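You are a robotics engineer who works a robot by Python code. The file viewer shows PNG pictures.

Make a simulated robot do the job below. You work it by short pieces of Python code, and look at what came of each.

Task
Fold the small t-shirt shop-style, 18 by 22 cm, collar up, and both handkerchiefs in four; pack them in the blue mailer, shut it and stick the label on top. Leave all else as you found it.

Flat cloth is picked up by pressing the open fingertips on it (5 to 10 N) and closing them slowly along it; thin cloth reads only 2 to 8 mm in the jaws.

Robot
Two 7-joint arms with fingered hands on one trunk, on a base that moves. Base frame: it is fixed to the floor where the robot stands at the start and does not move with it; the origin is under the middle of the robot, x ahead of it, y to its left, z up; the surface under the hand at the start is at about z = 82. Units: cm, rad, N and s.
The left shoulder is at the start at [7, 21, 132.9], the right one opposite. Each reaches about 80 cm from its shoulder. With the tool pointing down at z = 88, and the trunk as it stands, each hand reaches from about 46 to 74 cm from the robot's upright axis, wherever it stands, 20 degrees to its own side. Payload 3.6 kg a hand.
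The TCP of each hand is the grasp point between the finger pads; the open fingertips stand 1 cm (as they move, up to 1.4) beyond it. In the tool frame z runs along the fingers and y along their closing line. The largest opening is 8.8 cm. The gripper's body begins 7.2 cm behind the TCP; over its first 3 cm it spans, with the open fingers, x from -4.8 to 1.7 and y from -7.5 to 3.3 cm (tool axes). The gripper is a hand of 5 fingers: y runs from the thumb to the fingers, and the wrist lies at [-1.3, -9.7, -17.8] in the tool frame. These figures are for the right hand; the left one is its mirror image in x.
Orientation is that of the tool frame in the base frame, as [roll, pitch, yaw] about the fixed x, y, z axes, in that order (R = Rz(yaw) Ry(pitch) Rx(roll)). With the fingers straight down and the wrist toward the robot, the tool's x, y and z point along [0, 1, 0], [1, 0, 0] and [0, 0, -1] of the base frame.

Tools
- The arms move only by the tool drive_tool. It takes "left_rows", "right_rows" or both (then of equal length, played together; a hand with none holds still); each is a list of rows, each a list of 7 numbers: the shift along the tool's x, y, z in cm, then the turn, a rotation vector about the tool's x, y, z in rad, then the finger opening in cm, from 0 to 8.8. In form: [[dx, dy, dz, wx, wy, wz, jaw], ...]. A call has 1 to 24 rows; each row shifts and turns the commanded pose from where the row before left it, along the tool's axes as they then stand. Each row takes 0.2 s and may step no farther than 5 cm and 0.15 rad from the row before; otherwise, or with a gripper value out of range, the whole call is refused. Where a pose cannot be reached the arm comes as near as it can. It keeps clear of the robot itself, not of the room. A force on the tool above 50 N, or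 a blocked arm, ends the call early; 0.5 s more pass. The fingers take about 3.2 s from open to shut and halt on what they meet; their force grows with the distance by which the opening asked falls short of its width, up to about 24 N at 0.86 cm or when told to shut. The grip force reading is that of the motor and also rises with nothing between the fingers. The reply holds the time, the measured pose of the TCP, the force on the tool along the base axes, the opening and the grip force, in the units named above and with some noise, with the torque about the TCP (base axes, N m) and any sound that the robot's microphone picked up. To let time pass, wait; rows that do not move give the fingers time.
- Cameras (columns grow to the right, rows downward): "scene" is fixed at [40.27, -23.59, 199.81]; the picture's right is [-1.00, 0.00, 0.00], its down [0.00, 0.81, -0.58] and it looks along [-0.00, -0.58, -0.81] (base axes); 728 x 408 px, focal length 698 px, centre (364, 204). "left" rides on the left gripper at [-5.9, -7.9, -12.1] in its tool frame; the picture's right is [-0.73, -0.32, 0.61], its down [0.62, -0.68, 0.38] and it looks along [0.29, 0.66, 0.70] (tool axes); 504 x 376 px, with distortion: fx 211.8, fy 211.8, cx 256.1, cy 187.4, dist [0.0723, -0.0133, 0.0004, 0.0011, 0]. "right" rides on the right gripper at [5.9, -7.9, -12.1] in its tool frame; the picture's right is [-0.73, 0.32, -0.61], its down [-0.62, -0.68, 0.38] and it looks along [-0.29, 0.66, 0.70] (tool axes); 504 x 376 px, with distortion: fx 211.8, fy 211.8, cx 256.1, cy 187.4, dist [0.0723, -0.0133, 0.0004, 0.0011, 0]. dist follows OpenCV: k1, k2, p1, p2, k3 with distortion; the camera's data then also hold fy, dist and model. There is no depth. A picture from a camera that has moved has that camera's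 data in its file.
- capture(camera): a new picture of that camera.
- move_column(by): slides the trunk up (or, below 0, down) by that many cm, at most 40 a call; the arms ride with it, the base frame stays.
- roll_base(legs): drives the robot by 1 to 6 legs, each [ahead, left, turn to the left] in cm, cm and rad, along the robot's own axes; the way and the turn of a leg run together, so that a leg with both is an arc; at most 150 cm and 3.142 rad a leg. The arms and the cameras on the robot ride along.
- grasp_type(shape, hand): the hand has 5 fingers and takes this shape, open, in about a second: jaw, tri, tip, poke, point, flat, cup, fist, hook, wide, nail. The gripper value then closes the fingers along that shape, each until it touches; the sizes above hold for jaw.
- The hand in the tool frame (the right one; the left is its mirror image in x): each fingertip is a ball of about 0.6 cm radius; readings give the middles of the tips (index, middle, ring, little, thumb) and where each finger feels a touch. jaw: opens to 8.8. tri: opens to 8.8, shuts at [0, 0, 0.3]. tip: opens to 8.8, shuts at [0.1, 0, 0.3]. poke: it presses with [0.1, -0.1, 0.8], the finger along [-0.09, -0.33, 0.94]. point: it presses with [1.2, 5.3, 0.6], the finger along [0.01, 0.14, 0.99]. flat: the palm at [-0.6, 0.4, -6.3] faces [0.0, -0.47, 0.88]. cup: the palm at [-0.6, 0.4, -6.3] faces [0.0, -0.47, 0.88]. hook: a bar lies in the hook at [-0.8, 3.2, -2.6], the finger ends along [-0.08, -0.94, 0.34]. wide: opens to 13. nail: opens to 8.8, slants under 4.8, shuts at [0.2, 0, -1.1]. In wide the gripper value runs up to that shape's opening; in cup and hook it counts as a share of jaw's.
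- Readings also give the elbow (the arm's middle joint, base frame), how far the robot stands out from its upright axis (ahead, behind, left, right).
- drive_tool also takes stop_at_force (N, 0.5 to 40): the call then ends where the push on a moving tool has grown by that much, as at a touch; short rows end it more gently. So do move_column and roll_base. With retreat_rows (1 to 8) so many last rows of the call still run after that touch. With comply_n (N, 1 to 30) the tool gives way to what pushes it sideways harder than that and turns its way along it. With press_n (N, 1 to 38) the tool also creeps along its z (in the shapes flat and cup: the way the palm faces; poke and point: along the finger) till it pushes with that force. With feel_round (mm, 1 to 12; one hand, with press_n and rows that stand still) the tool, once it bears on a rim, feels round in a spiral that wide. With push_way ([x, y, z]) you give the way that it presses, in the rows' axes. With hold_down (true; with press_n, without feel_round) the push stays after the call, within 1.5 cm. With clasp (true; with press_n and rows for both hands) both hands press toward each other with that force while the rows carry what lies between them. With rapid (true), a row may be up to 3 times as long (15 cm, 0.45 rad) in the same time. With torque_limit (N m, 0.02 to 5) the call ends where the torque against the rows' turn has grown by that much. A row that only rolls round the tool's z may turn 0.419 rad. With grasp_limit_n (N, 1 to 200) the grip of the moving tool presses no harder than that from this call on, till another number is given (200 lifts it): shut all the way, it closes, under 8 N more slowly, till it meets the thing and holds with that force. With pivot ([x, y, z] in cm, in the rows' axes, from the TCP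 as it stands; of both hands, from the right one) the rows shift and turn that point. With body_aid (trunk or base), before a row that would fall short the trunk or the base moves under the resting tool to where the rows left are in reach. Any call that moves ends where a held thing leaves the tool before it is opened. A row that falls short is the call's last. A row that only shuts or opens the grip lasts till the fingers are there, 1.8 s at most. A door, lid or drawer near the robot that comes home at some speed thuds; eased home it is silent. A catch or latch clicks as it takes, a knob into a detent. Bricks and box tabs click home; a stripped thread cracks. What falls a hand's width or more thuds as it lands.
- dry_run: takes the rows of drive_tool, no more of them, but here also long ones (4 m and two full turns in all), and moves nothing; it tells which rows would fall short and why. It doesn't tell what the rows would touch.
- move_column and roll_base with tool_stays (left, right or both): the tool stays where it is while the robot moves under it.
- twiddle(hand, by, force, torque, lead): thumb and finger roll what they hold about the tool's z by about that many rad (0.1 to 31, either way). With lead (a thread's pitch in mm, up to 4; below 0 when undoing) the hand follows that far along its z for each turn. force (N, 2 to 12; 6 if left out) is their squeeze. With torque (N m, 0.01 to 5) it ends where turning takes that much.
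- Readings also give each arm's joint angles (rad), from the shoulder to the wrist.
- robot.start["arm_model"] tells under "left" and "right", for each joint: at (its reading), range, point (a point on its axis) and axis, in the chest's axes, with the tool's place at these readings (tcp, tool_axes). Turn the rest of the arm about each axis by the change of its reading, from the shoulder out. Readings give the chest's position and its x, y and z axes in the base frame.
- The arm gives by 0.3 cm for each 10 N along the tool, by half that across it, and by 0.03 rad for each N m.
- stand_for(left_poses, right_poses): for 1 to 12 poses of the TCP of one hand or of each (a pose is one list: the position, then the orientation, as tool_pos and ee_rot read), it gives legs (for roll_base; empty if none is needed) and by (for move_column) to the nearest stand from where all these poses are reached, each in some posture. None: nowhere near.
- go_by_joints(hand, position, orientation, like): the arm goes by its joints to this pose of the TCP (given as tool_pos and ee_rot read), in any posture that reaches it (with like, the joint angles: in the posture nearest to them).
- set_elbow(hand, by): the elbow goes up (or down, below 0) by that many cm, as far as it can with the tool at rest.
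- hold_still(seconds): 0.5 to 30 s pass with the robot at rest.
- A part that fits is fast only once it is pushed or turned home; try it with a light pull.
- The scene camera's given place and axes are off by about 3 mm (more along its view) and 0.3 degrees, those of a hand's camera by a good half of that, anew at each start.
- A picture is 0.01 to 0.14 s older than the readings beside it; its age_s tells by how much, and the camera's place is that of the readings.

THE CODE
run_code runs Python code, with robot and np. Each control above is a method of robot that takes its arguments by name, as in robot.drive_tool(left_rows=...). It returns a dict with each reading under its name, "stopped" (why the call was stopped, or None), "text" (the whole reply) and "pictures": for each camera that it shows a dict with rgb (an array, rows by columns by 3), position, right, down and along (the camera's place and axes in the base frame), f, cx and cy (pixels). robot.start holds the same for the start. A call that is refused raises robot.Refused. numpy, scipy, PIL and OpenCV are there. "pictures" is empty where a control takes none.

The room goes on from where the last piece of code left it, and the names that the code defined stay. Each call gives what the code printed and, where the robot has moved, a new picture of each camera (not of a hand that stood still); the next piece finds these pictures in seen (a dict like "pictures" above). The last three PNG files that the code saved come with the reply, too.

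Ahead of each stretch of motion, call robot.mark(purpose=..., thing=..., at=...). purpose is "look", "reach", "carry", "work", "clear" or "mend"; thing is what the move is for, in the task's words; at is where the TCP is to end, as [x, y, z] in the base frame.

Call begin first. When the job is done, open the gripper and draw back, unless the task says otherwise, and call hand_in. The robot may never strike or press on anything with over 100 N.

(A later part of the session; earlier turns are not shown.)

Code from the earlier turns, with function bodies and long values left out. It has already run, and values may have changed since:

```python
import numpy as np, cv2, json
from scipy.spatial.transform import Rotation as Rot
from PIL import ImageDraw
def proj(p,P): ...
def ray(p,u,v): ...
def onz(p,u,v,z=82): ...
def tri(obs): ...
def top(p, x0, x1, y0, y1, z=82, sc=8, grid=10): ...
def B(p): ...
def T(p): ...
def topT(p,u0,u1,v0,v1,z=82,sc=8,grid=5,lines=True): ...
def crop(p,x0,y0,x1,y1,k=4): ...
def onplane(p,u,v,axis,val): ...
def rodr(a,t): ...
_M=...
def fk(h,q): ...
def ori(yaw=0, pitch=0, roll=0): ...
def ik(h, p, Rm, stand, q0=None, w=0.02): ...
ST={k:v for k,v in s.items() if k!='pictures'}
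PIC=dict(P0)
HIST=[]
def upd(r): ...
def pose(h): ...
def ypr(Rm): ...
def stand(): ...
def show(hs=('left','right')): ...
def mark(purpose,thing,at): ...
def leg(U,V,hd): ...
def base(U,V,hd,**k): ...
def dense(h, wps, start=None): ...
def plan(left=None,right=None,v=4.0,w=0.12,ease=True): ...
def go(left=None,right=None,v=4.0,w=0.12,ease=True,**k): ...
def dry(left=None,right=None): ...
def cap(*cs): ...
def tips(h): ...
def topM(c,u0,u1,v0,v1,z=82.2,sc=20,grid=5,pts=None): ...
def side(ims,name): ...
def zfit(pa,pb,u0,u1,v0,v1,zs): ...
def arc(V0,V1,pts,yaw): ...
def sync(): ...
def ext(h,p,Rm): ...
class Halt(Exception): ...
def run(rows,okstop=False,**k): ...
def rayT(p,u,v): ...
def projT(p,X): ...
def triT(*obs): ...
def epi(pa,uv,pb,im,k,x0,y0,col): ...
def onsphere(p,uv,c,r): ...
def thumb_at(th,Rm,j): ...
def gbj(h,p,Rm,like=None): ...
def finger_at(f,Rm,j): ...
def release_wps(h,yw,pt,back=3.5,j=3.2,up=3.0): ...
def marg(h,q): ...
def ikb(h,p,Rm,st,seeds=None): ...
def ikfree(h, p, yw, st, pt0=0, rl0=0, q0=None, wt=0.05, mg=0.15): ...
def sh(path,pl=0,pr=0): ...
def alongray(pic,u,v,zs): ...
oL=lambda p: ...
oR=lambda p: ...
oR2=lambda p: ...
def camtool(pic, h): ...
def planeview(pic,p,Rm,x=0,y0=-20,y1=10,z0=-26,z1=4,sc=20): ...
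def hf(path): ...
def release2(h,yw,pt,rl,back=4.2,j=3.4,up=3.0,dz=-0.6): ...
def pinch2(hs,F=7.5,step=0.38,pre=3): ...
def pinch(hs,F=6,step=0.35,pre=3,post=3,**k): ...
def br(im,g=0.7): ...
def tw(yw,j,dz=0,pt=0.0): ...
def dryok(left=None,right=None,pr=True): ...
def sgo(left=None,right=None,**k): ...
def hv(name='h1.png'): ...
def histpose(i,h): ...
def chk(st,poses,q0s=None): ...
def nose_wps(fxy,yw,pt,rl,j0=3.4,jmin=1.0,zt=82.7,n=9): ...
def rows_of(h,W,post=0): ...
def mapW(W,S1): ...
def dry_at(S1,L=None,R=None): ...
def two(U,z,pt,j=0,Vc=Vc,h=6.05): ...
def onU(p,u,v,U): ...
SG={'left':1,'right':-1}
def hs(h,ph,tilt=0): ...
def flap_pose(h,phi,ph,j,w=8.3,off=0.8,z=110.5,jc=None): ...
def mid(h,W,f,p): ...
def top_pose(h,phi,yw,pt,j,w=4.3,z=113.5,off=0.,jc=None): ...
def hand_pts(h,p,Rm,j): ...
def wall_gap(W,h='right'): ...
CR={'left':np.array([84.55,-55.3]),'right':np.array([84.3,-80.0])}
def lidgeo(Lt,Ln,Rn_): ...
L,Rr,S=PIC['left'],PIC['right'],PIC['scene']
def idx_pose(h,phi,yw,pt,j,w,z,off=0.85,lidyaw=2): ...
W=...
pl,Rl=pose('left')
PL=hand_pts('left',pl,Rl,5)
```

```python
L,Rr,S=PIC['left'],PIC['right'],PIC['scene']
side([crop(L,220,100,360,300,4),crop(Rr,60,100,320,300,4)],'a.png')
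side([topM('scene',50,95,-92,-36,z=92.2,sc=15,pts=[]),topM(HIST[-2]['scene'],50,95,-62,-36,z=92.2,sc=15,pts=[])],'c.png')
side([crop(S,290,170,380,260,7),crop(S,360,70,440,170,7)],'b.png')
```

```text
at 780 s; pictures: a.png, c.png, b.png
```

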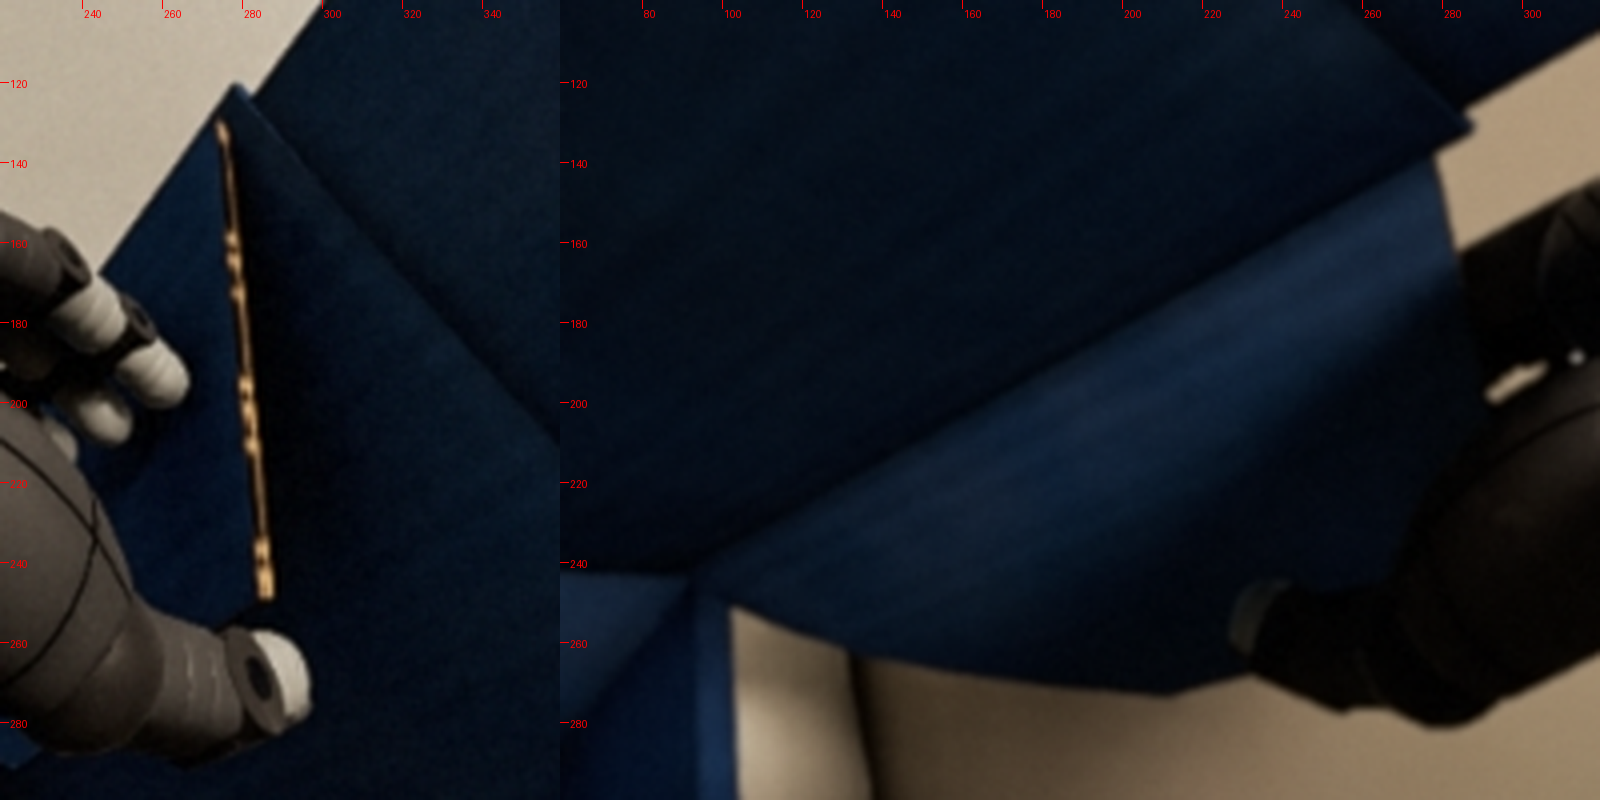

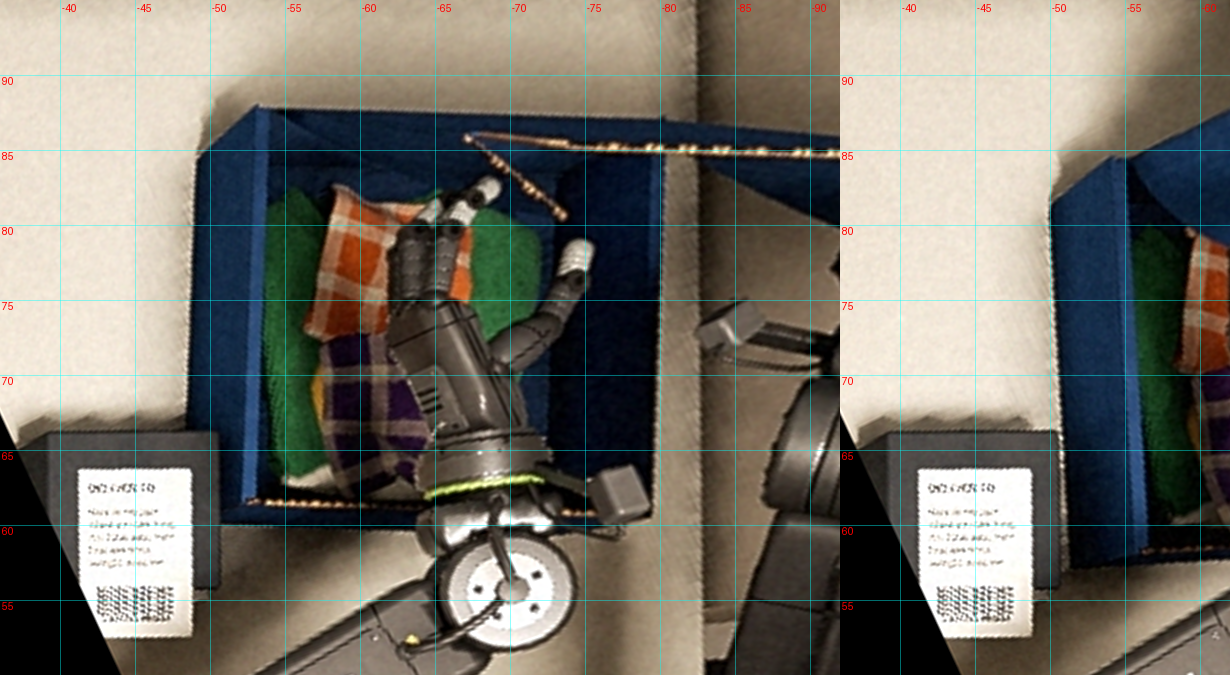

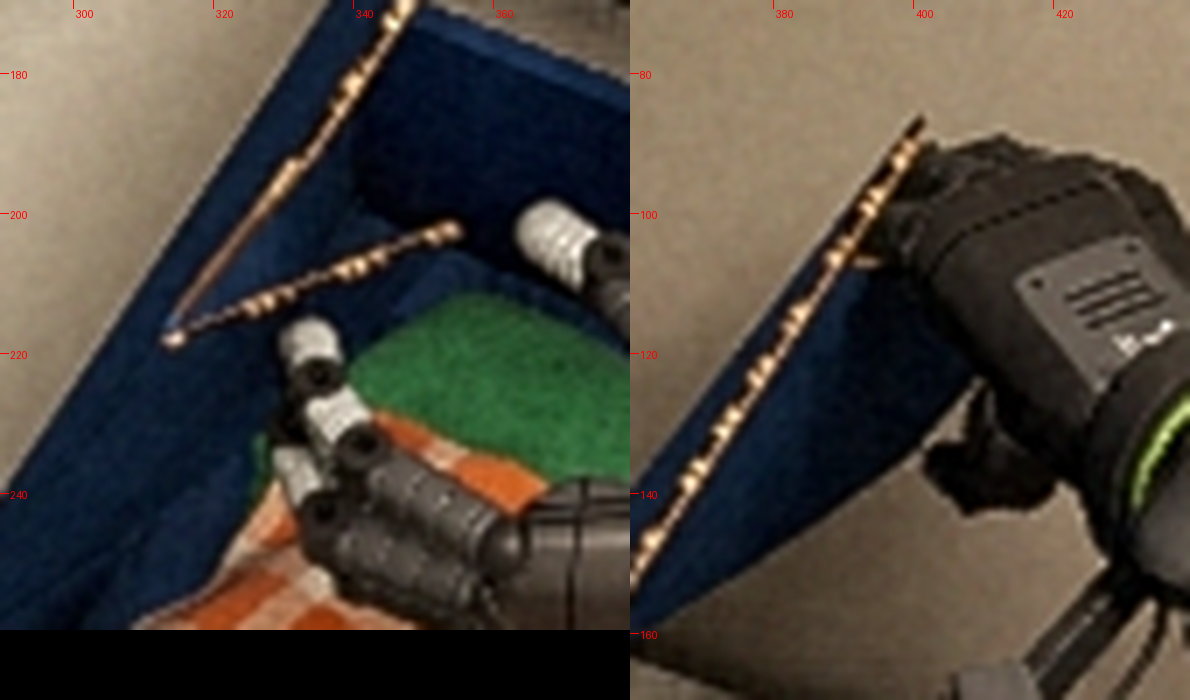

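```python
lidgeo([(L,285.5,248),(S,354.5,202.5)],[(L,278,120.5),(S,313.5,216)],[(Rr,287.5,131),(S,388.5,106)])
def onZ(p,u,v,z):
    o,d=rayT(p,u,v);return (o+d*(z-o[2])/d[2]).round(1)
print('hinge right corner',onZ(Rr,93,244,92.2))
print(tips('right').round(1));print(tips('left').round(1))
p,Rm=pose('right');print('touch',p+Rm@np.array([0.93,2.68,-3.64]))
```

```text
tip [ 74.52 -61.51 111.25] [0.18, 0.18] Lnotch [ 77.27 -53.42 116.35] [0.08, 0.08] Rnotch [ 76.06 -77.46 116.71] [0.13, 0.13] lid yaw -2.9 left flap 164.1
hinge right corner [ 87.8 -79.8  92.2]
[[ 77.  -81.4 111.2]
 [ 76.1 -82.4 111.2]
 [ 75.  -83.5 111.4]
 [ 74.  -84.2 112.5]
 [ 73.7 -79.4 108.9]]
[[ 76.5 -57.3 111.3]
 [ 76.5 -57.1 109.9]
 [ 76.3 -57.  108.5]
 [ 75.6 -56.3 107.2]
 [ 73.1 -62.4 110.8]]
touch [ 75.85 -80.   114.79]
at 780 s; pictures: none, as the robot has not moved
```

```python
from scipy.optimize import least_squares
# model: x=[Uh,Vc,yaw,alpha,phiL,phiR,psi]
LL,HW=26.5,12.15
def frame(x):
    Rz=Rot.from_euler('z',x[2],degrees=True).as_matrix();a=np.radians(x[3])
    return np.array([x[0],x[1],92.35]),Rz@np.array([-np.cos(a),0,np.sin(a)]),Rz@np.array([0,1.,0]),Rz@np.array([-np.sin(a),0,-np.cos(a)]),Rz
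def lidp(x,r,v,n=0):
    O,er,ev,en,_=frame(x);return O+r*er+v*ev+n*en
def flapp(x,h,r,w,off=0):
    s=SG[h];f=np.radians(x[4] if s>0 else x[5]);return lidp(x,r,s*(HW+w*np.cos(f)+off*np.sin(f)),w*np.sin(f)-off*np.cos(f))
def tuckp(x,v,hh,off=0):
    f=np.radians(x[6]);return lidp(x,LL+hh*np.cos(f)+off*np.sin(f),v,hh*np.sin(f)-off*np.cos(f))
def boxp(x,d,v,z):
    O,_,_,_,Rz=frame(x);q=O+Rz@np.array([-d,v,0]);q[2]=z;return q
def wire(x):
    S_=[[lidp(x,0,HW),lidp(x,LL,HW),lidp(x,LL,-HW),lidp(x,0,-HW),lidp(x,0,HW)]]
    for h in('left','right'): S_.append([flapp(x,h,r,w) for r,w in((0.5,0),(3,3.2),(7,6.4),(12,9),(22.1,9),(25.5,0))])
    S_.append([tuckp(x,v,hh) for v,hh in((11.9,0),(11.9,6),(11.3,7.4),(9.9,8),(-9.9,8),(-11.3,7.4),(-11.9,6),(-11.9,0))])
    S_.append([boxp(x,d,v,92.2) for d,v in((0,13.5),(26.5,13.5),(26.5,-13.5),(0,-13.5))])
    S_.append([boxp(x,d,v,92.2) for d,v in((0,12.7),(26.3,12.7),(26.3,-12.7),(0,-12.7))])
    return S_
def over(c,x,box=None,k=2):
    p=PIC[c];box=box or (0,0,p['rgb'].shape[1],p['rgb'].shape[0]);im=br(crop(p,*box,k));d=ImageDraw.Draw(im)
    for s in wire(x):
        for a,b in zip(s[:-1],s[1:]):
            P=np.linspace(a,b,14);z=(B(P)-np.array(p['position']))@np.array(p['along']);dd=np.linalg.norm(B(P)-np.array(p['position']),axis=1);uv=projT(p,P)
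            for i in range(13):
                if min(z[i]/dd[i],z[i+1]/dd[i+1])>.5: d.line([tuple((uv[i]-box[:2]+.5)*k),tuple((uv[i+1]-box[:2]+.5)*k)],fill=(255,255,0))
    return im
def fit(x0,obs,free=range(7)):
    free=list(free);x0=np.array(x0,float)
    def res(y):
        x=x0.copy();x[free]=y;o=[]
        for c,u,v,f in obs:
            X=f(x)
            if c=='scene': X=X-np.array([.5,0,0])
            oo,d=rayT(PIC[c],u,v);d=d/np.linalg.norm(d);o+=list(np.cross(X-oo,d))
        return np.r_[o,(y-x0[free])*1e-3]
    r=least_squares(res,x0[free]);x=x0.copy();x[free]=r.x
    print(x.round(1),np.linalg.norm(r.fun[:3*len(obs)].reshape(-1,3),axis=1).round(2));return x
X=fit([88,-66,-2,65,150,25,0],[('left',285.5,248,lambda x:flapp(x,'left',22.1,9)),('scene',354.5,202.5,lambda x:flapp(x,'left',22.1,9)),('left',278,120.5,lambda x:lidp(x,LL,HW)),('scene',313.5,216,lambda x:lidp(x,LL,HW)),('right',287.5,131,lambda x:lidp(x,LL,-HW)),('right',93,243,lambda x:lidp(x,0,-HW)),('right',211,273,lambda x:flapp(x,'right',12,9)),('scene',267,273,lambda x:boxp(x,0,13.5,92.2)),('scene',464,216,lambda x:boxp(x,26.5,-13.5,92.2)),('scene',402,335,lambda x:boxp(x,26.5,13.5,92.2))],range(6))
side([over('left',X),over('right',X)],'a.png');over('scene',X,(240,40,520,380),3).save('b.png')
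```

```text
[ 88.  -66.6  -2.4  65.8 151.7  36.6   0. ] [0.32 0.19 0.62 0.67 0.28 0.91 0.23 0.1  0.33 0.25]
at 780 s; pictures: b.png
```

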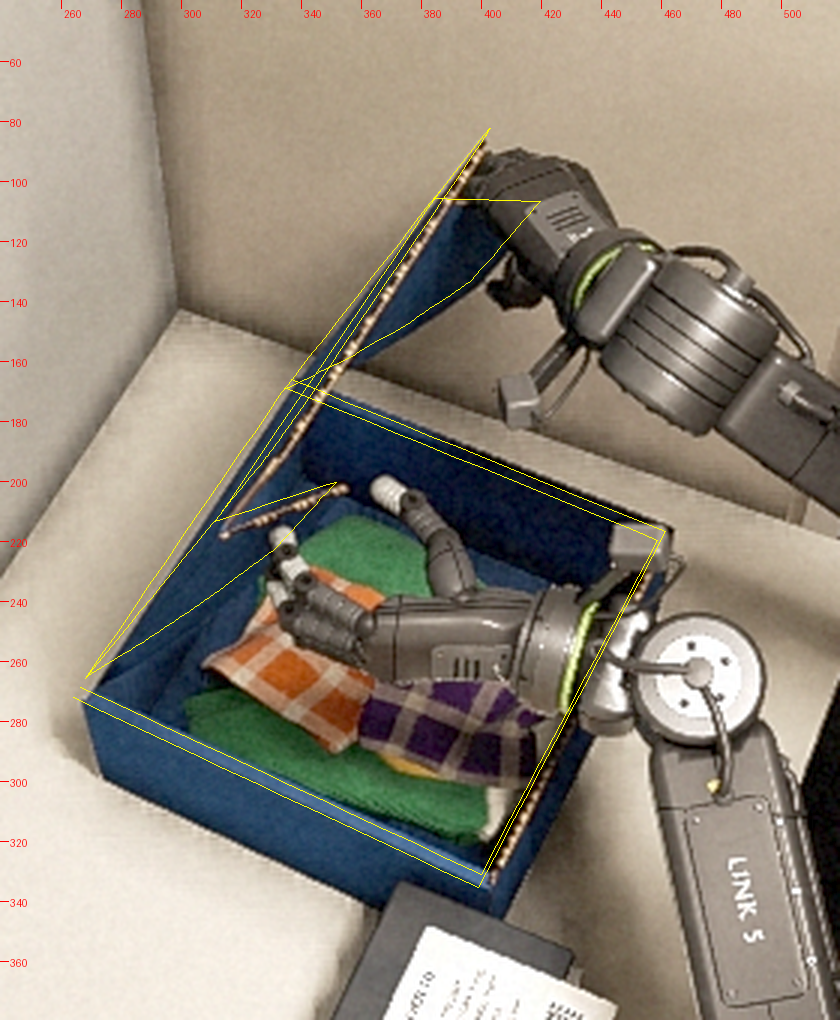

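```python
side([over('left',X).resize((882,658)),over('right',X).resize((882,658))],'a.png')
st=stand()
for yw in (0,):
  for p,pt in(((75,-62,121),25),((75,-62,121),35),((75,-62,121),45),((82,-62,123),30),((82,-62,123),45),((80,-64,121),60),((79,-64,118),80),((79,-64,116),95)):
    chk(st,{'left':[(np.array(p,float),ori(yw,pt,0))]},{'left':[0.5,0.3,-0.3,1.7,0,-1,0]})
print(_M['left']['rg'],_M['right']['rg'])
for p,pt in(((75,-62,121),35),((79,-64,118),80)):
    chk(st,{'left':[(np.array(p,float),ori(0,pt,0))]})
```

```text
l [ 75. -62. 121.] e 2.62 q [ 0.42 -0.38 -0.52  1.92 -0.74 -1.39  0.42] mg 0.02 6 elb [ 43. -46. 109.] wr [ 58. -59. 130.]
l [ 75. -62. 121.] e 0.0 q [ 0.42 -0.37 -0.59  1.91 -0.84 -1.39  0.48] mg 0.02 6 elb [ 43. -46. 109.] wr [ 57. -61. 130.]
l [ 75. -62. 121.] e 0.0 q [ 0.36 -0.28 -0.67  1.93 -0.94 -1.25  0.61] mg 0.12 2 elb [ 42. -43. 108.] wr [ 56. -61. 127.]
l [ 82. -62. 123.] e 0.14 q [ 0.67 -0.38 -0.41  1.67 -0.68 -1.39  0.45] mg 0.02 2 elb [ 48. -47. 113.] wr [ 65. -61. 133.]
l [ 82. -62. 123.] e 0.0 q [ 0.61 -0.21 -0.6   1.73 -0.77 -1.25  0.68] mg 0.16 6 elb [ 49. -42. 111.] wr [ 63. -61. 129.]
l [ 80. -64. 121.] e 0.0 q [ 0.48 -0.17 -0.73  1.68 -1.14 -1.05  0.98] mg 0.23 2 elb [ 46. -41. 108.] wr [ 60. -63. 122.]
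l [ 79. -64. 118.] e 0.0 q [ 0.43 -0.07 -0.84  1.49 -1.69 -1.    1.56] mg 0.33 2 elb [ 45. -38. 107.] wr [ 60. -63. 112.]
l [ 79. -64. 116.] e 0.0 q [ 0.47 -0.09 -0.87  1.19 -2.08 -1.16  1.97] mg 0.25 6 elb [ 46. -39. 108.] wr [ 62. -63. 105.]
[[-1.15  2.97]
 [-0.4   2.57]
 [-2.57  2.57]
 [ 0.03  2.51]
 [-2.86  2.86]
 [-1.41  1.41]
 [-3.    3.  ]] [[-1.15  2.97]
 [-0.4   2.57]
 [-2.57  2.57]
 [ 0.03  2.51]
 [-2.86  2.86]
 [-1.41  1.41]
 [-3.    3.  ]]
l [ 75. -62. 121.] e 0.0 q [ 0.42 -0.37 -0.59  1.91 -0.84 -1.39  0.48] mg 0.02 6 elb [ 43. -46. 109.] wr [ 57. -61. 130.]
l [ 79. -64. 118.] e 0.0 q [ 0.43 -0.07 -0.84  1.49 -1.69 -1.    1.56] mg 0.33 2 elb [ 45. -38. 107.] wr [ 60. -63. 112.]
at 780 s; pictures: a.png
```

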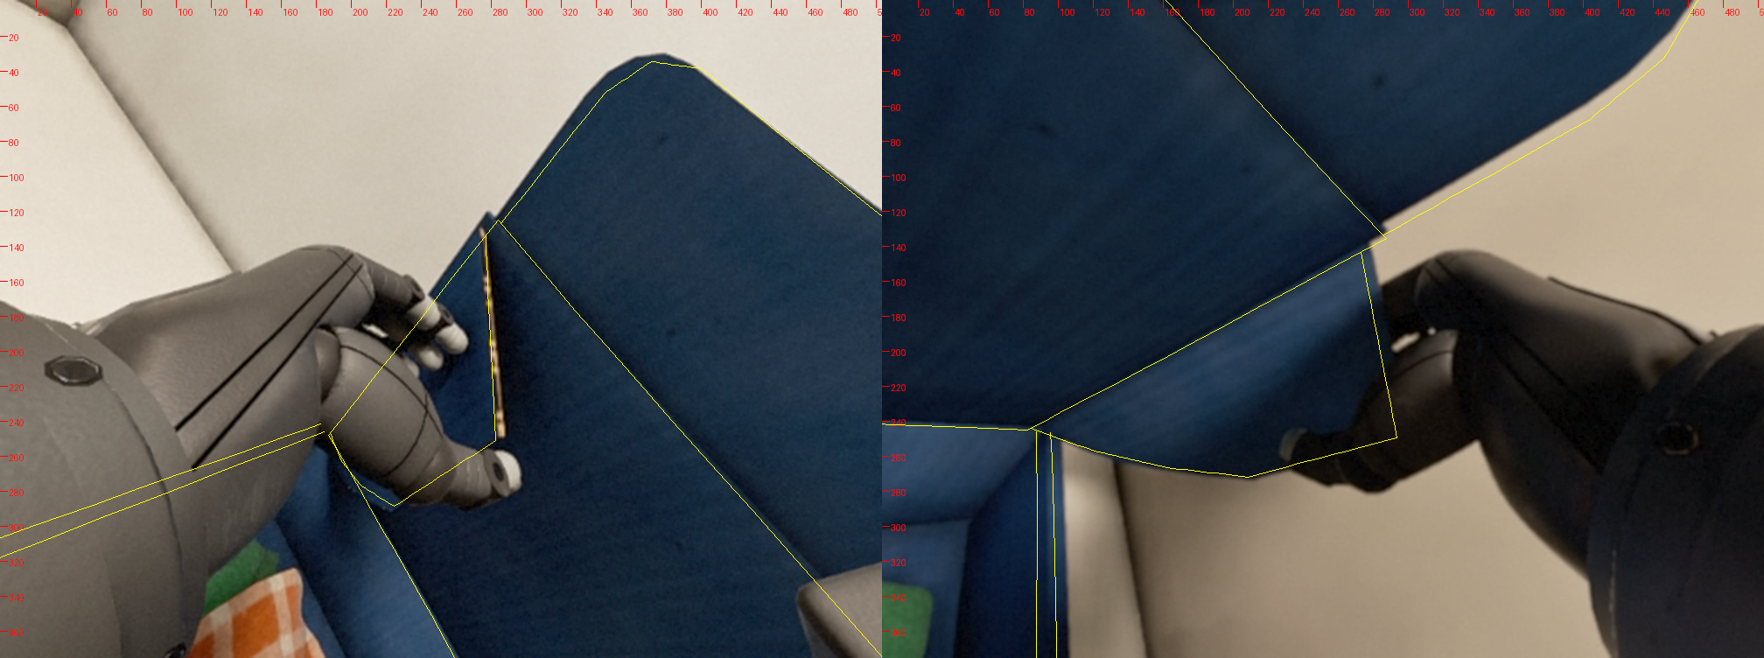

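```python
def lidR(x): return frame(x)[4]@Rot.from_euler('y',-(90-x[3]),degrees=True).as_matrix()
def rpinch(x,phi,yr,pr,j,r=19.9,w=6.5,off=0):
    x=np.array(x,float);x[5]=phi
    return (flapp(x,'right',r,w,off),lidR(x)@ori(yr,pr,0),j)
print(ypr(lidR(X).T@pose('right')[1]))
for al in(69,78):
  for dz in(0,6):
    st=stand();st[3]+=dz;x=X.copy();x[1]=-67;x[3]=al
    print('alpha',al,'dz',dz)
    chk(st,{'right':[rpinch(x,*a)[:2] for a in((37,-42,14,0),(60,-52,12,0),(85,-52,10,0),(120,-45,5,0))]})
```

```text
[-30.73  12.21 -13.72]
alpha 69 dz 0
r [ 76. -84. 110.] e 0.0 q [ 0.29 -0.01 -0.12  1.88 -0.58 -1.15  0.8 ] mg 0.26 6 elb [ 36. -74. 105.] wr [ 61. -75. 120.]
r [ 75. -82. 109.] e 0.0 q [ 0.28 -0.13 -0.13  1.89 -0.75 -1.26  0.9 ] mg 0.15 6 elb [ 36. -70. 106.] wr [ 61. -72. 120.]
r [ 74. -79. 109.] e 0.0 q [ 0.26 -0.18 -0.17  1.91 -0.78 -1.3   0.9 ] mg 0.11 6 elb [ 36. -68. 106.] wr [ 61. -69. 120.]
r [ 75. -75. 109.] e 0.0 q [ 0.3  -0.18 -0.22  1.9  -0.68 -1.35  0.81] mg 0.06 6 elb [ 37. -68. 106.] wr [ 61. -68. 122.]
alpha 69 dz 6
r [ 76. -84. 110.] e 0.0 q [ 0.22  0.03 -0.15  1.77 -0.63 -1.01  0.96] mg 0.4 6 elb [ 33. -75. 111.] wr [ 61. -75. 120.]
r [ 75. -82. 109.] e 0.0 q [ 0.21 -0.08 -0.16  1.78 -0.78 -1.14  1.07] mg 0.27 6 elb [ 34. -71. 111.] wr [ 61. -72. 120.]
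r [ 74. -79. 109.] e 0.0 q [ 0.19 -0.12 -0.2   1.8  -0.8  -1.18  1.07] mg 0.23 6 elb [ 33. -70. 111.] wr [ 61. -69. 120.]
r [ 75. -75. 109.] e 0.0 q [ 0.22 -0.12 -0.25  1.8  -0.69 -1.22  0.96] mg 0.19 6 elb [ 34. -70. 111.] wr [ 61. -68. 122.]
alpha 78 dz 0
r [ 79. -84. 111.] e 0.0 q [ 0.48 -0.06 -0.09  1.74 -0.56 -1.3   0.65] mg 0.12 6 elb [ 41. -73. 108.] wr [ 66. -75. 123.]
r [ 78. -82. 111.] e 0.0 q [ 0.47 -0.2  -0.07  1.74 -0.77 -1.39  0.74] mg 0.03 6 elb [ 41. -69. 108.] wr [ 66. -72. 124.]
r [ 77. -79. 110.] e 0.0 q [ 0.45 -0.3  -0.06  1.76 -0.83 -1.39  0.71] mg 0.02 6 elb [ 41. -66. 109.] wr [ 66. -70. 124.]
r [ 78. -75. 111.] e 0.07 q [ 0.48 -0.38 -0.04  1.73 -0.78 -1.39  0.58] mg 0.02 2 elb [ 42. -64. 110.] wr [ 66. -68. 125.]
alpha 78 dz 6
r [ 79. -84. 111.] e 0.0 q [ 0.4  -0.02 -0.12  1.65 -0.57 -1.17  0.78] mg 0.25 6 elb [ 39. -74. 113.] wr [ 66. -75. 123.]
r [ 78. -82. 111.] e 0.0 q [ 0.39 -0.15 -0.11  1.65 -0.75 -1.28  0.89] mg 0.13 6 elb [ 39. -70. 113.] wr [ 66. -72. 124.]
r [ 77. -79. 110.] e 0.0 q [ 0.37 -0.19 -0.13  1.67 -0.78 -1.32  0.89] mg 0.09 6 elb [ 39. -69. 113.] wr [ 66. -70. 124.]
r [ 78. -75. 111.] e 0.0 q [ 0.41 -0.19 -0.19  1.66 -0.66 -1.37  0.81] mg 0.04 6 elb [ 39. -69. 113.] wr [ 66. -68. 125.]
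at 780 s; pictures: none, as the robot has not moved
```

```python
def lside(x,psi,ph,j,v=9.2,hh=5.6,lead=0,off=0):
    x=np.array(x,float);x[6]=psi
    return (tuckp(x,v,hh,off),lidR(x)@Rot.from_euler('y',-(psi+lead),degrees=True).as_matrix()@hs('left',ph),j)
def ltop(x,psi,lead,j,v=6.0,hh=5.2,off=0,yw=0):
    x=np.array(x,float);x[6]=psi
    return (tuckp(x,v,hh,off),lidR(x)@Rot.from_euler('y',-(psi+lead),degrees=True).as_matrix()@ori(yw,0,0),j)
for dz in(0,6):
    st=stand();st[3]+=dz;x=X.copy();x[1]=-67;x[3]=69;x2=x.copy();x2[3]=84;x2[0]=85
    print('side dz',dz)
    chk(st,{'left':[lside(x,0,15,0)[:2]]+[lside(x2,ps,15,0)[:2] for ps in(0,30,60,90,115)]})
    print('top dz',dz)
    chk(st,{'left':[ltop(x,0,20,0)[:2]]+[ltop(x2,ps,ld,0)[:2] for ps,ld in((0,20),(30,22),(60,10),(90,-10),(115,-25))]})
```

```text
side dz 0
l [ 77. -57. 122.] e 0.0 q [ 0.2   0.08 -0.22  1.9   1.07 -0.35  0.52] mg 0.48 2 elb [ 41. -31. 104.] wr [ 65. -42. 116.]
l [ 82. -58. 124.] e 0.0 q [ 0.43  0.19 -0.31  1.83  0.58 -0.53  1.32] mg 0.59 2 elb [ 47. -29. 107.] wr [ 69. -42. 122.]
l [ 79. -58. 123.] e 0.0 q [ 0.42  0.35 -0.52  1.68  0.16  0.2   1.54] mg 0.76 2 elb [ 47. -24. 108.] wr [ 69. -42. 114.]
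l [ 78. -57. 121.] e 0.01 q [ 0.5   0.28 -0.56  1.32  0.01  0.88  1.33] mg 0.54 6 elb [ 49. -27. 109.] wr [ 74. -43. 108.]
l [ 77. -57. 118.] e 1.7 q [ 0.71  0.26 -0.73  0.93 -0.    1.39  1.01] mg 0.02 6 elb [ 53. -29. 112.] wr [ 79. -42. 105.]
l [ 78. -57. 116.] e 6.63 q [ 0.81  0.39 -0.95  0.99 -0.    1.39  0.65] mg 0.02 6 elb [ 55. -26. 115.] wr [ 80. -41. 108.]
top dz 0
l [ 77. -61. 122.] e 0.0 q [ 0.46 -0.23 -0.6   1.95 -0.75 -1.32  0.52] mg 0.09 6 elb [ 45. -42. 108.] wr [ 58. -58. 129.]
l [ 82. -61. 124.] e 1.25 q [ 0.67 -0.38 -0.34  1.71 -0.6  -1.39  0.34] mg 0.02 2 elb [ 49. -47. 113.] wr [ 65. -58. 134.]
l [ 79. -61. 123.] e 0.0 q [ 0.45 -0.11 -0.67  1.86 -0.96 -1.05  0.8 ] mg 0.29 2 elb [ 46. -39. 108.] wr [ 59. -59. 124.]
l [ 78. -61. 121.] e 0.0 q [ 0.36  0.01 -0.78  1.77 -1.47 -0.91  1.31] mg 0.41 2 elb [ 44. -35. 106.] wr [ 58. -59. 116.]
l [ 77. -61. 118.] e 0.0 q [ 0.35  0.04 -0.83  1.6  -1.82 -0.97  1.68] mg 0.45 2 elb [ 44. -34. 106.] wr [ 59. -59. 110.]
l [ 78. -61. 116.] e 0.0 q [ 0.4   0.03 -0.85  1.36 -2.1  -1.1   2.  ] mg 0.31 6 elb [ 45. -35. 106.] wr [ 61. -59. 105.]
side dz 6
l [ 77. -57. 122.] e 0.0 q [ 0.25  0.35 -0.51  1.77  0.38  0.06  1.4 ] mg 0.75 4 elb [ 43. -24. 112.] wr [ 65. -42. 116.]
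l [ 82. -58. 124.] e 0.0 q [ 0.32  0.13 -0.26  1.73  0.8  -0.42  0.98] mg 0.53 2 elb [ 44. -30. 112.] wr [ 69. -42. 122.]
l [ 79. -58. 123.] e 0.0 q [ 0.36  0.31 -0.53  1.53  0.09  0.38  1.55] mg 0.71 2 elb [ 46. -25. 113.] wr [ 69. -42. 114.]
l [ 78. -57. 121.] e 0.01 q [ 0.5   0.23 -0.59  1.09  0.01  1.07  1.28] mg 0.34 6 elb [ 49. -29. 114.] wr [ 74. -43. 108.]
l [ 77. -57. 118.] e 3.8 q [ 0.65  0.26 -0.76  0.88 -0.    1.39  0.94] mg 0.02 6 elb [ 52. -29. 117.] wr [ 76. -42. 107.]
l [ 78. -57. 116.] e 8.43 q [ 0.77  0.38 -1.02  0.94 -0.    1.39  0.57] mg 0.02 6 elb [ 54. -26. 120.] wr [ 78. -40. 110.]
top dz 6
l [ 77. -61. 122.] e 0.0 q [ 0.34 -0.17 -0.63  1.9  -0.81 -1.2   0.66] mg 0.22 6 elb [ 42. -40. 112.] wr [ 58. -58. 129.]
l [ 82. -61. 124.] e 0.0 q [ 0.61 -0.28 -0.44  1.68 -0.55 -1.39  0.48] mg 0.02 6 elb [ 48. -44. 117.] wr [ 66. -59. 136.]
l [ 79. -61. 123.] e 0.0 q [ 0.37 -0.06 -0.7   1.78 -1.08 -0.97  0.99] mg 0.34 2 elb [ 44. -37. 112.] wr [ 59. -59. 124.]
l [ 78. -61. 121.] e 0.0 q [ 0.31  0.03 -0.81  1.63 -1.64 -0.93  1.55] mg 0.43 2 elb [ 42. -34. 111.] wr [ 58. -59. 116.]
l [ 77. -61. 118.] e 0.0 q [ 0.32  0.03 -0.84  1.42 -1.97 -1.04  1.9 ] mg 0.37 6 elb [ 43. -34. 111.] wr [ 59. -59. 110.]
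l [ 78. -61. 116.] e 0.0 q [ 0.39 -0.03 -0.85  1.11 -2.21 -1.23  2.18] mg 0.18 6 elb [ 44. -36. 112.] wr [ 61. -59. 105.]
at 780 s; pictures: none, as the robot has not moved
```

```python
x=X.copy();x[1]=-66.8;x[3]=69
W=[rpinch(x,37,-37,14,2.6,r=20.3,w=4.6,off=-0.3),rpinch(x,37,-41,13,1.8,r=19.9,w=6.3),rpinch(x,37,-41,13,0,r=19.9,w=6.3)]
print([w[0].round(1) for w in W],wall_gap(W))
mark('mend','right dust flap of the blue mailer',W[-1][0])
sgo(None,W[:2],v=1.0,w=0.08,stop_at_force=10,okstop=True)
run({'right_rows':[[0,0,0,0,0,0,0]]},grasp_limit_n=14)
show();cap();hv('h1.png')
print([l for l in ST['text'].split('\n') if 'touch' in l])
crop(PIC['scene'],240,20,520,380,3).save('s1.png')
```

```text
[array([ 77.3, -82. , 110.2]), array([ 76.6, -83.5, 109.6]), array([ 76.6, -83.5, 109.6])] [4.7 3.5 1.5 1.7]
right joints allow a turn about the tool's z of: [0.524, -4.887]|stops so far: 1, the hardest at 50 N
right joints allow a turn about the tool's z of: [0.524, -4.887]|stops so far: 1, the hardest at 50 N
t 784.5 stand [ 20.97 -50.75 -10.08 133.84] stopped None
left [ 74.71 -59.68 110.83] ypr [ 58.1  -0.1 -89.9] F [ 0.7  0.4 -0.9] w 4.95 gf 0.0 elb [ 38. -35. 104.] q [ 0.15 -0.02 -0.77  1.76 -1.31 -1.09  2.8 ]
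right [ 76.59 -83.41 109.33] ypr [-47.9  28.6  14.6] F [ 0.8 -1.6  0.1] w 0.51 gf 14.0 elb [ 36. -77. 105.] q [ 0.29  0.08 -0.2   1.91 -0.53 -1.21  0.85]
['left_touch: [[-0.66, 2.82, 0.56], -, -, -, -]', 'right_touch: [[0.62, 0.51, 0.28], [-0.99, 0.7, 0.22], [-2.29, 0.86, -0.08], [-3.77, 1.26, -1.14], [0.11, 0.29, 0.22]]']
at 785 s; pictures: scene, right, h1.png, s1.png
```

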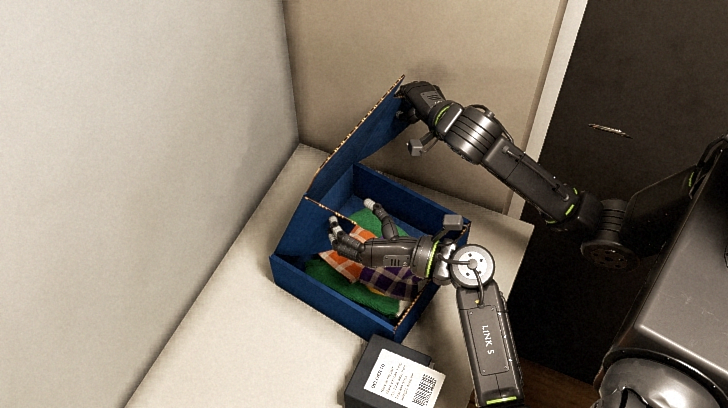

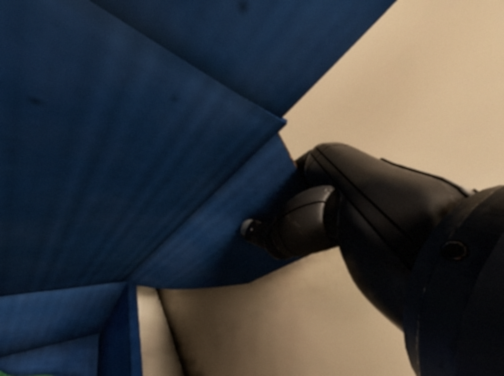

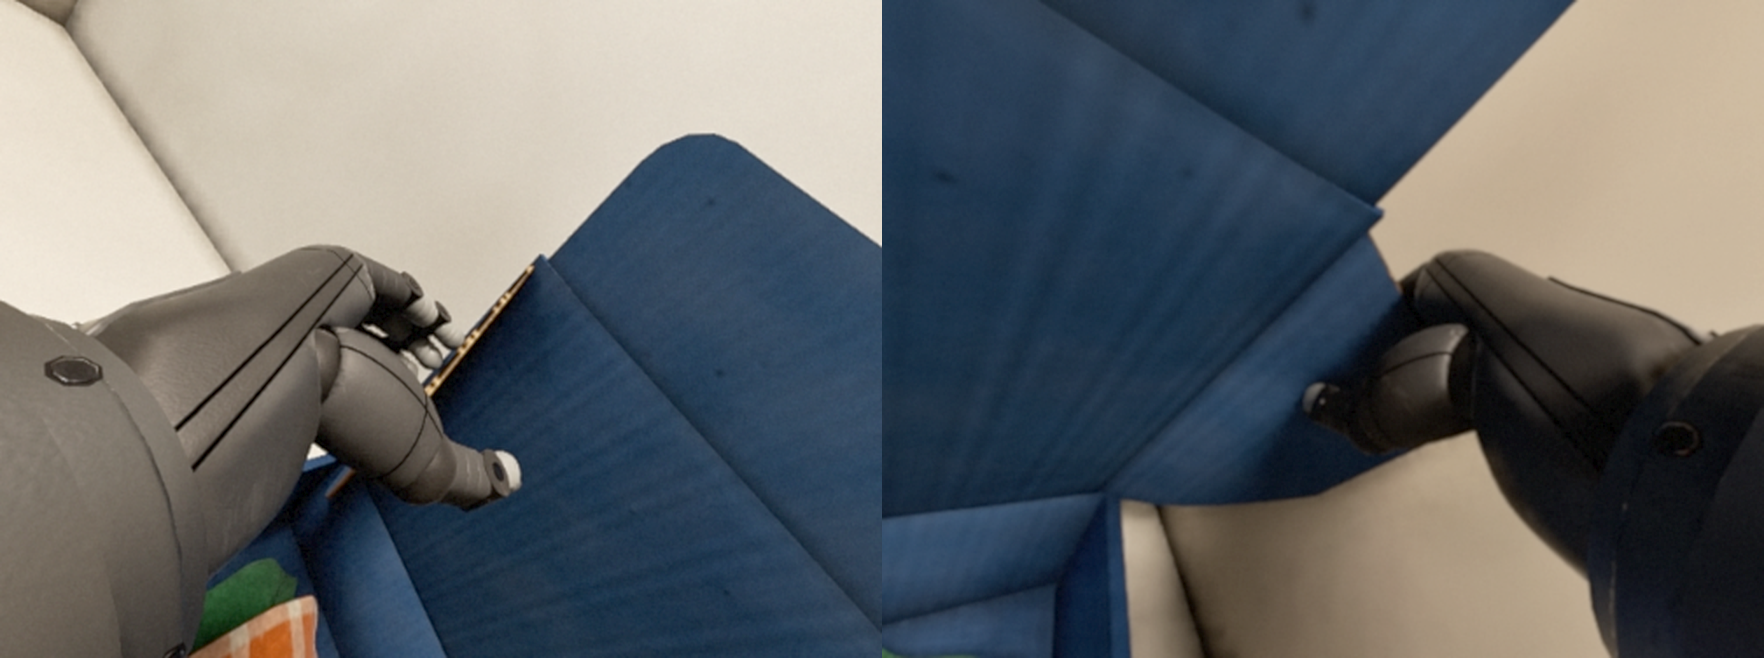

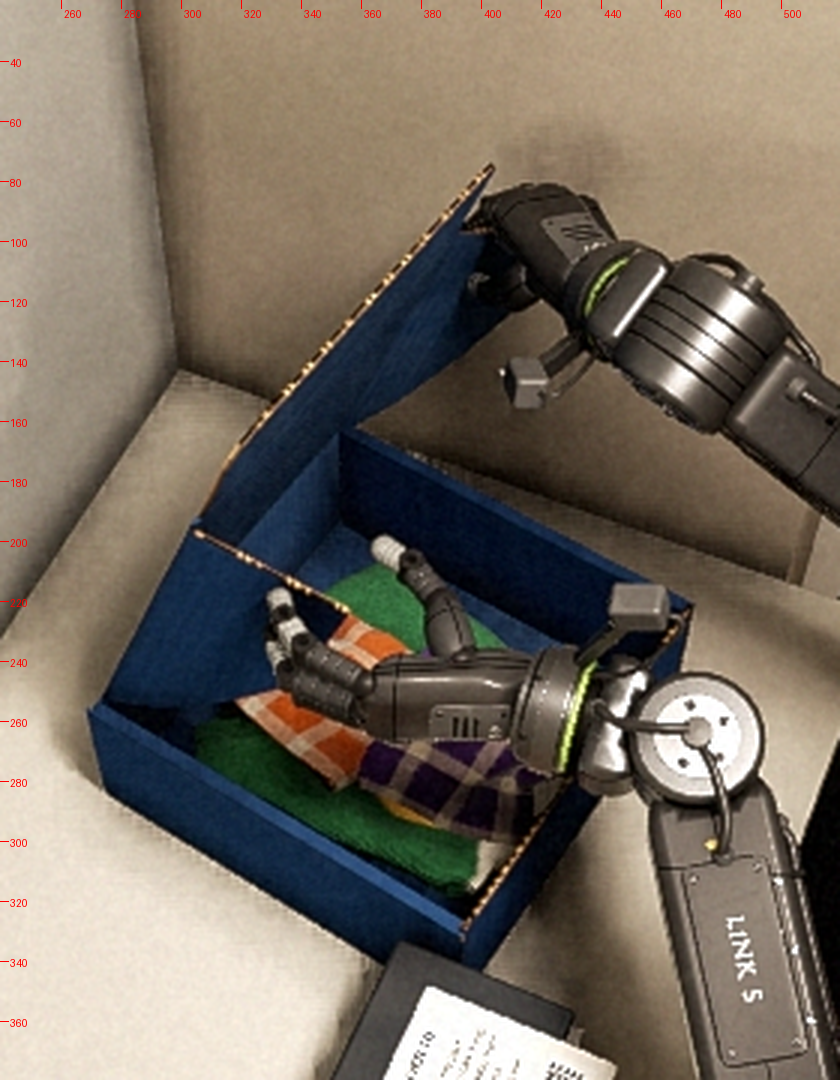

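```python
L,Rr,S=PIC['left'],PIC['right'],PIC['scene']
side([crop(L,170,130,340,300,4),crop(Rr,110,100,320,300,4)],'a.png')
X=fit(X,[('scene',355,222.5,lambda x:flapp(x,'left',22.1,9)),('left',309,146,lambda x:lidp(x,LL,HW)),('scene',304,194,lambda x:lidp(x,LL,HW)),('right',286,121,lambda x:lidp(x,LL,-HW)),('right',130,281,lambda x:lidp(x,0,-HW)),('right',249,282.5,lambda x:flapp(x,'right',12,9)),('scene',268.5,256,lambda x:boxp(x,0,13.5,92.2)),('scene',470.5,221,lambda x:boxp(x,26.5,-13.5,92.2)),('scene',393,332,lambda x:boxp(x,26.5,13.5,92.2)),('left',188,284,lambda x:flapp(x,'left',12,9))],range(6))
side([over('left',X).resize((882,658)),over('right',X).resize((882,658))],'b.png')
topM('scene',50,95,-92,-36,z=92.2,sc=15,pts=[]).save('c.png')
```

```text
[ 87.7 -69.9  -9.7  68.6 112.9  28.8   0. ] [0.03 0.11 0.51 0.41 0.76 0.01 0.23 0.25 0.17 0.35]
at 785 s; pictures: a.png, b.png, c.png
```

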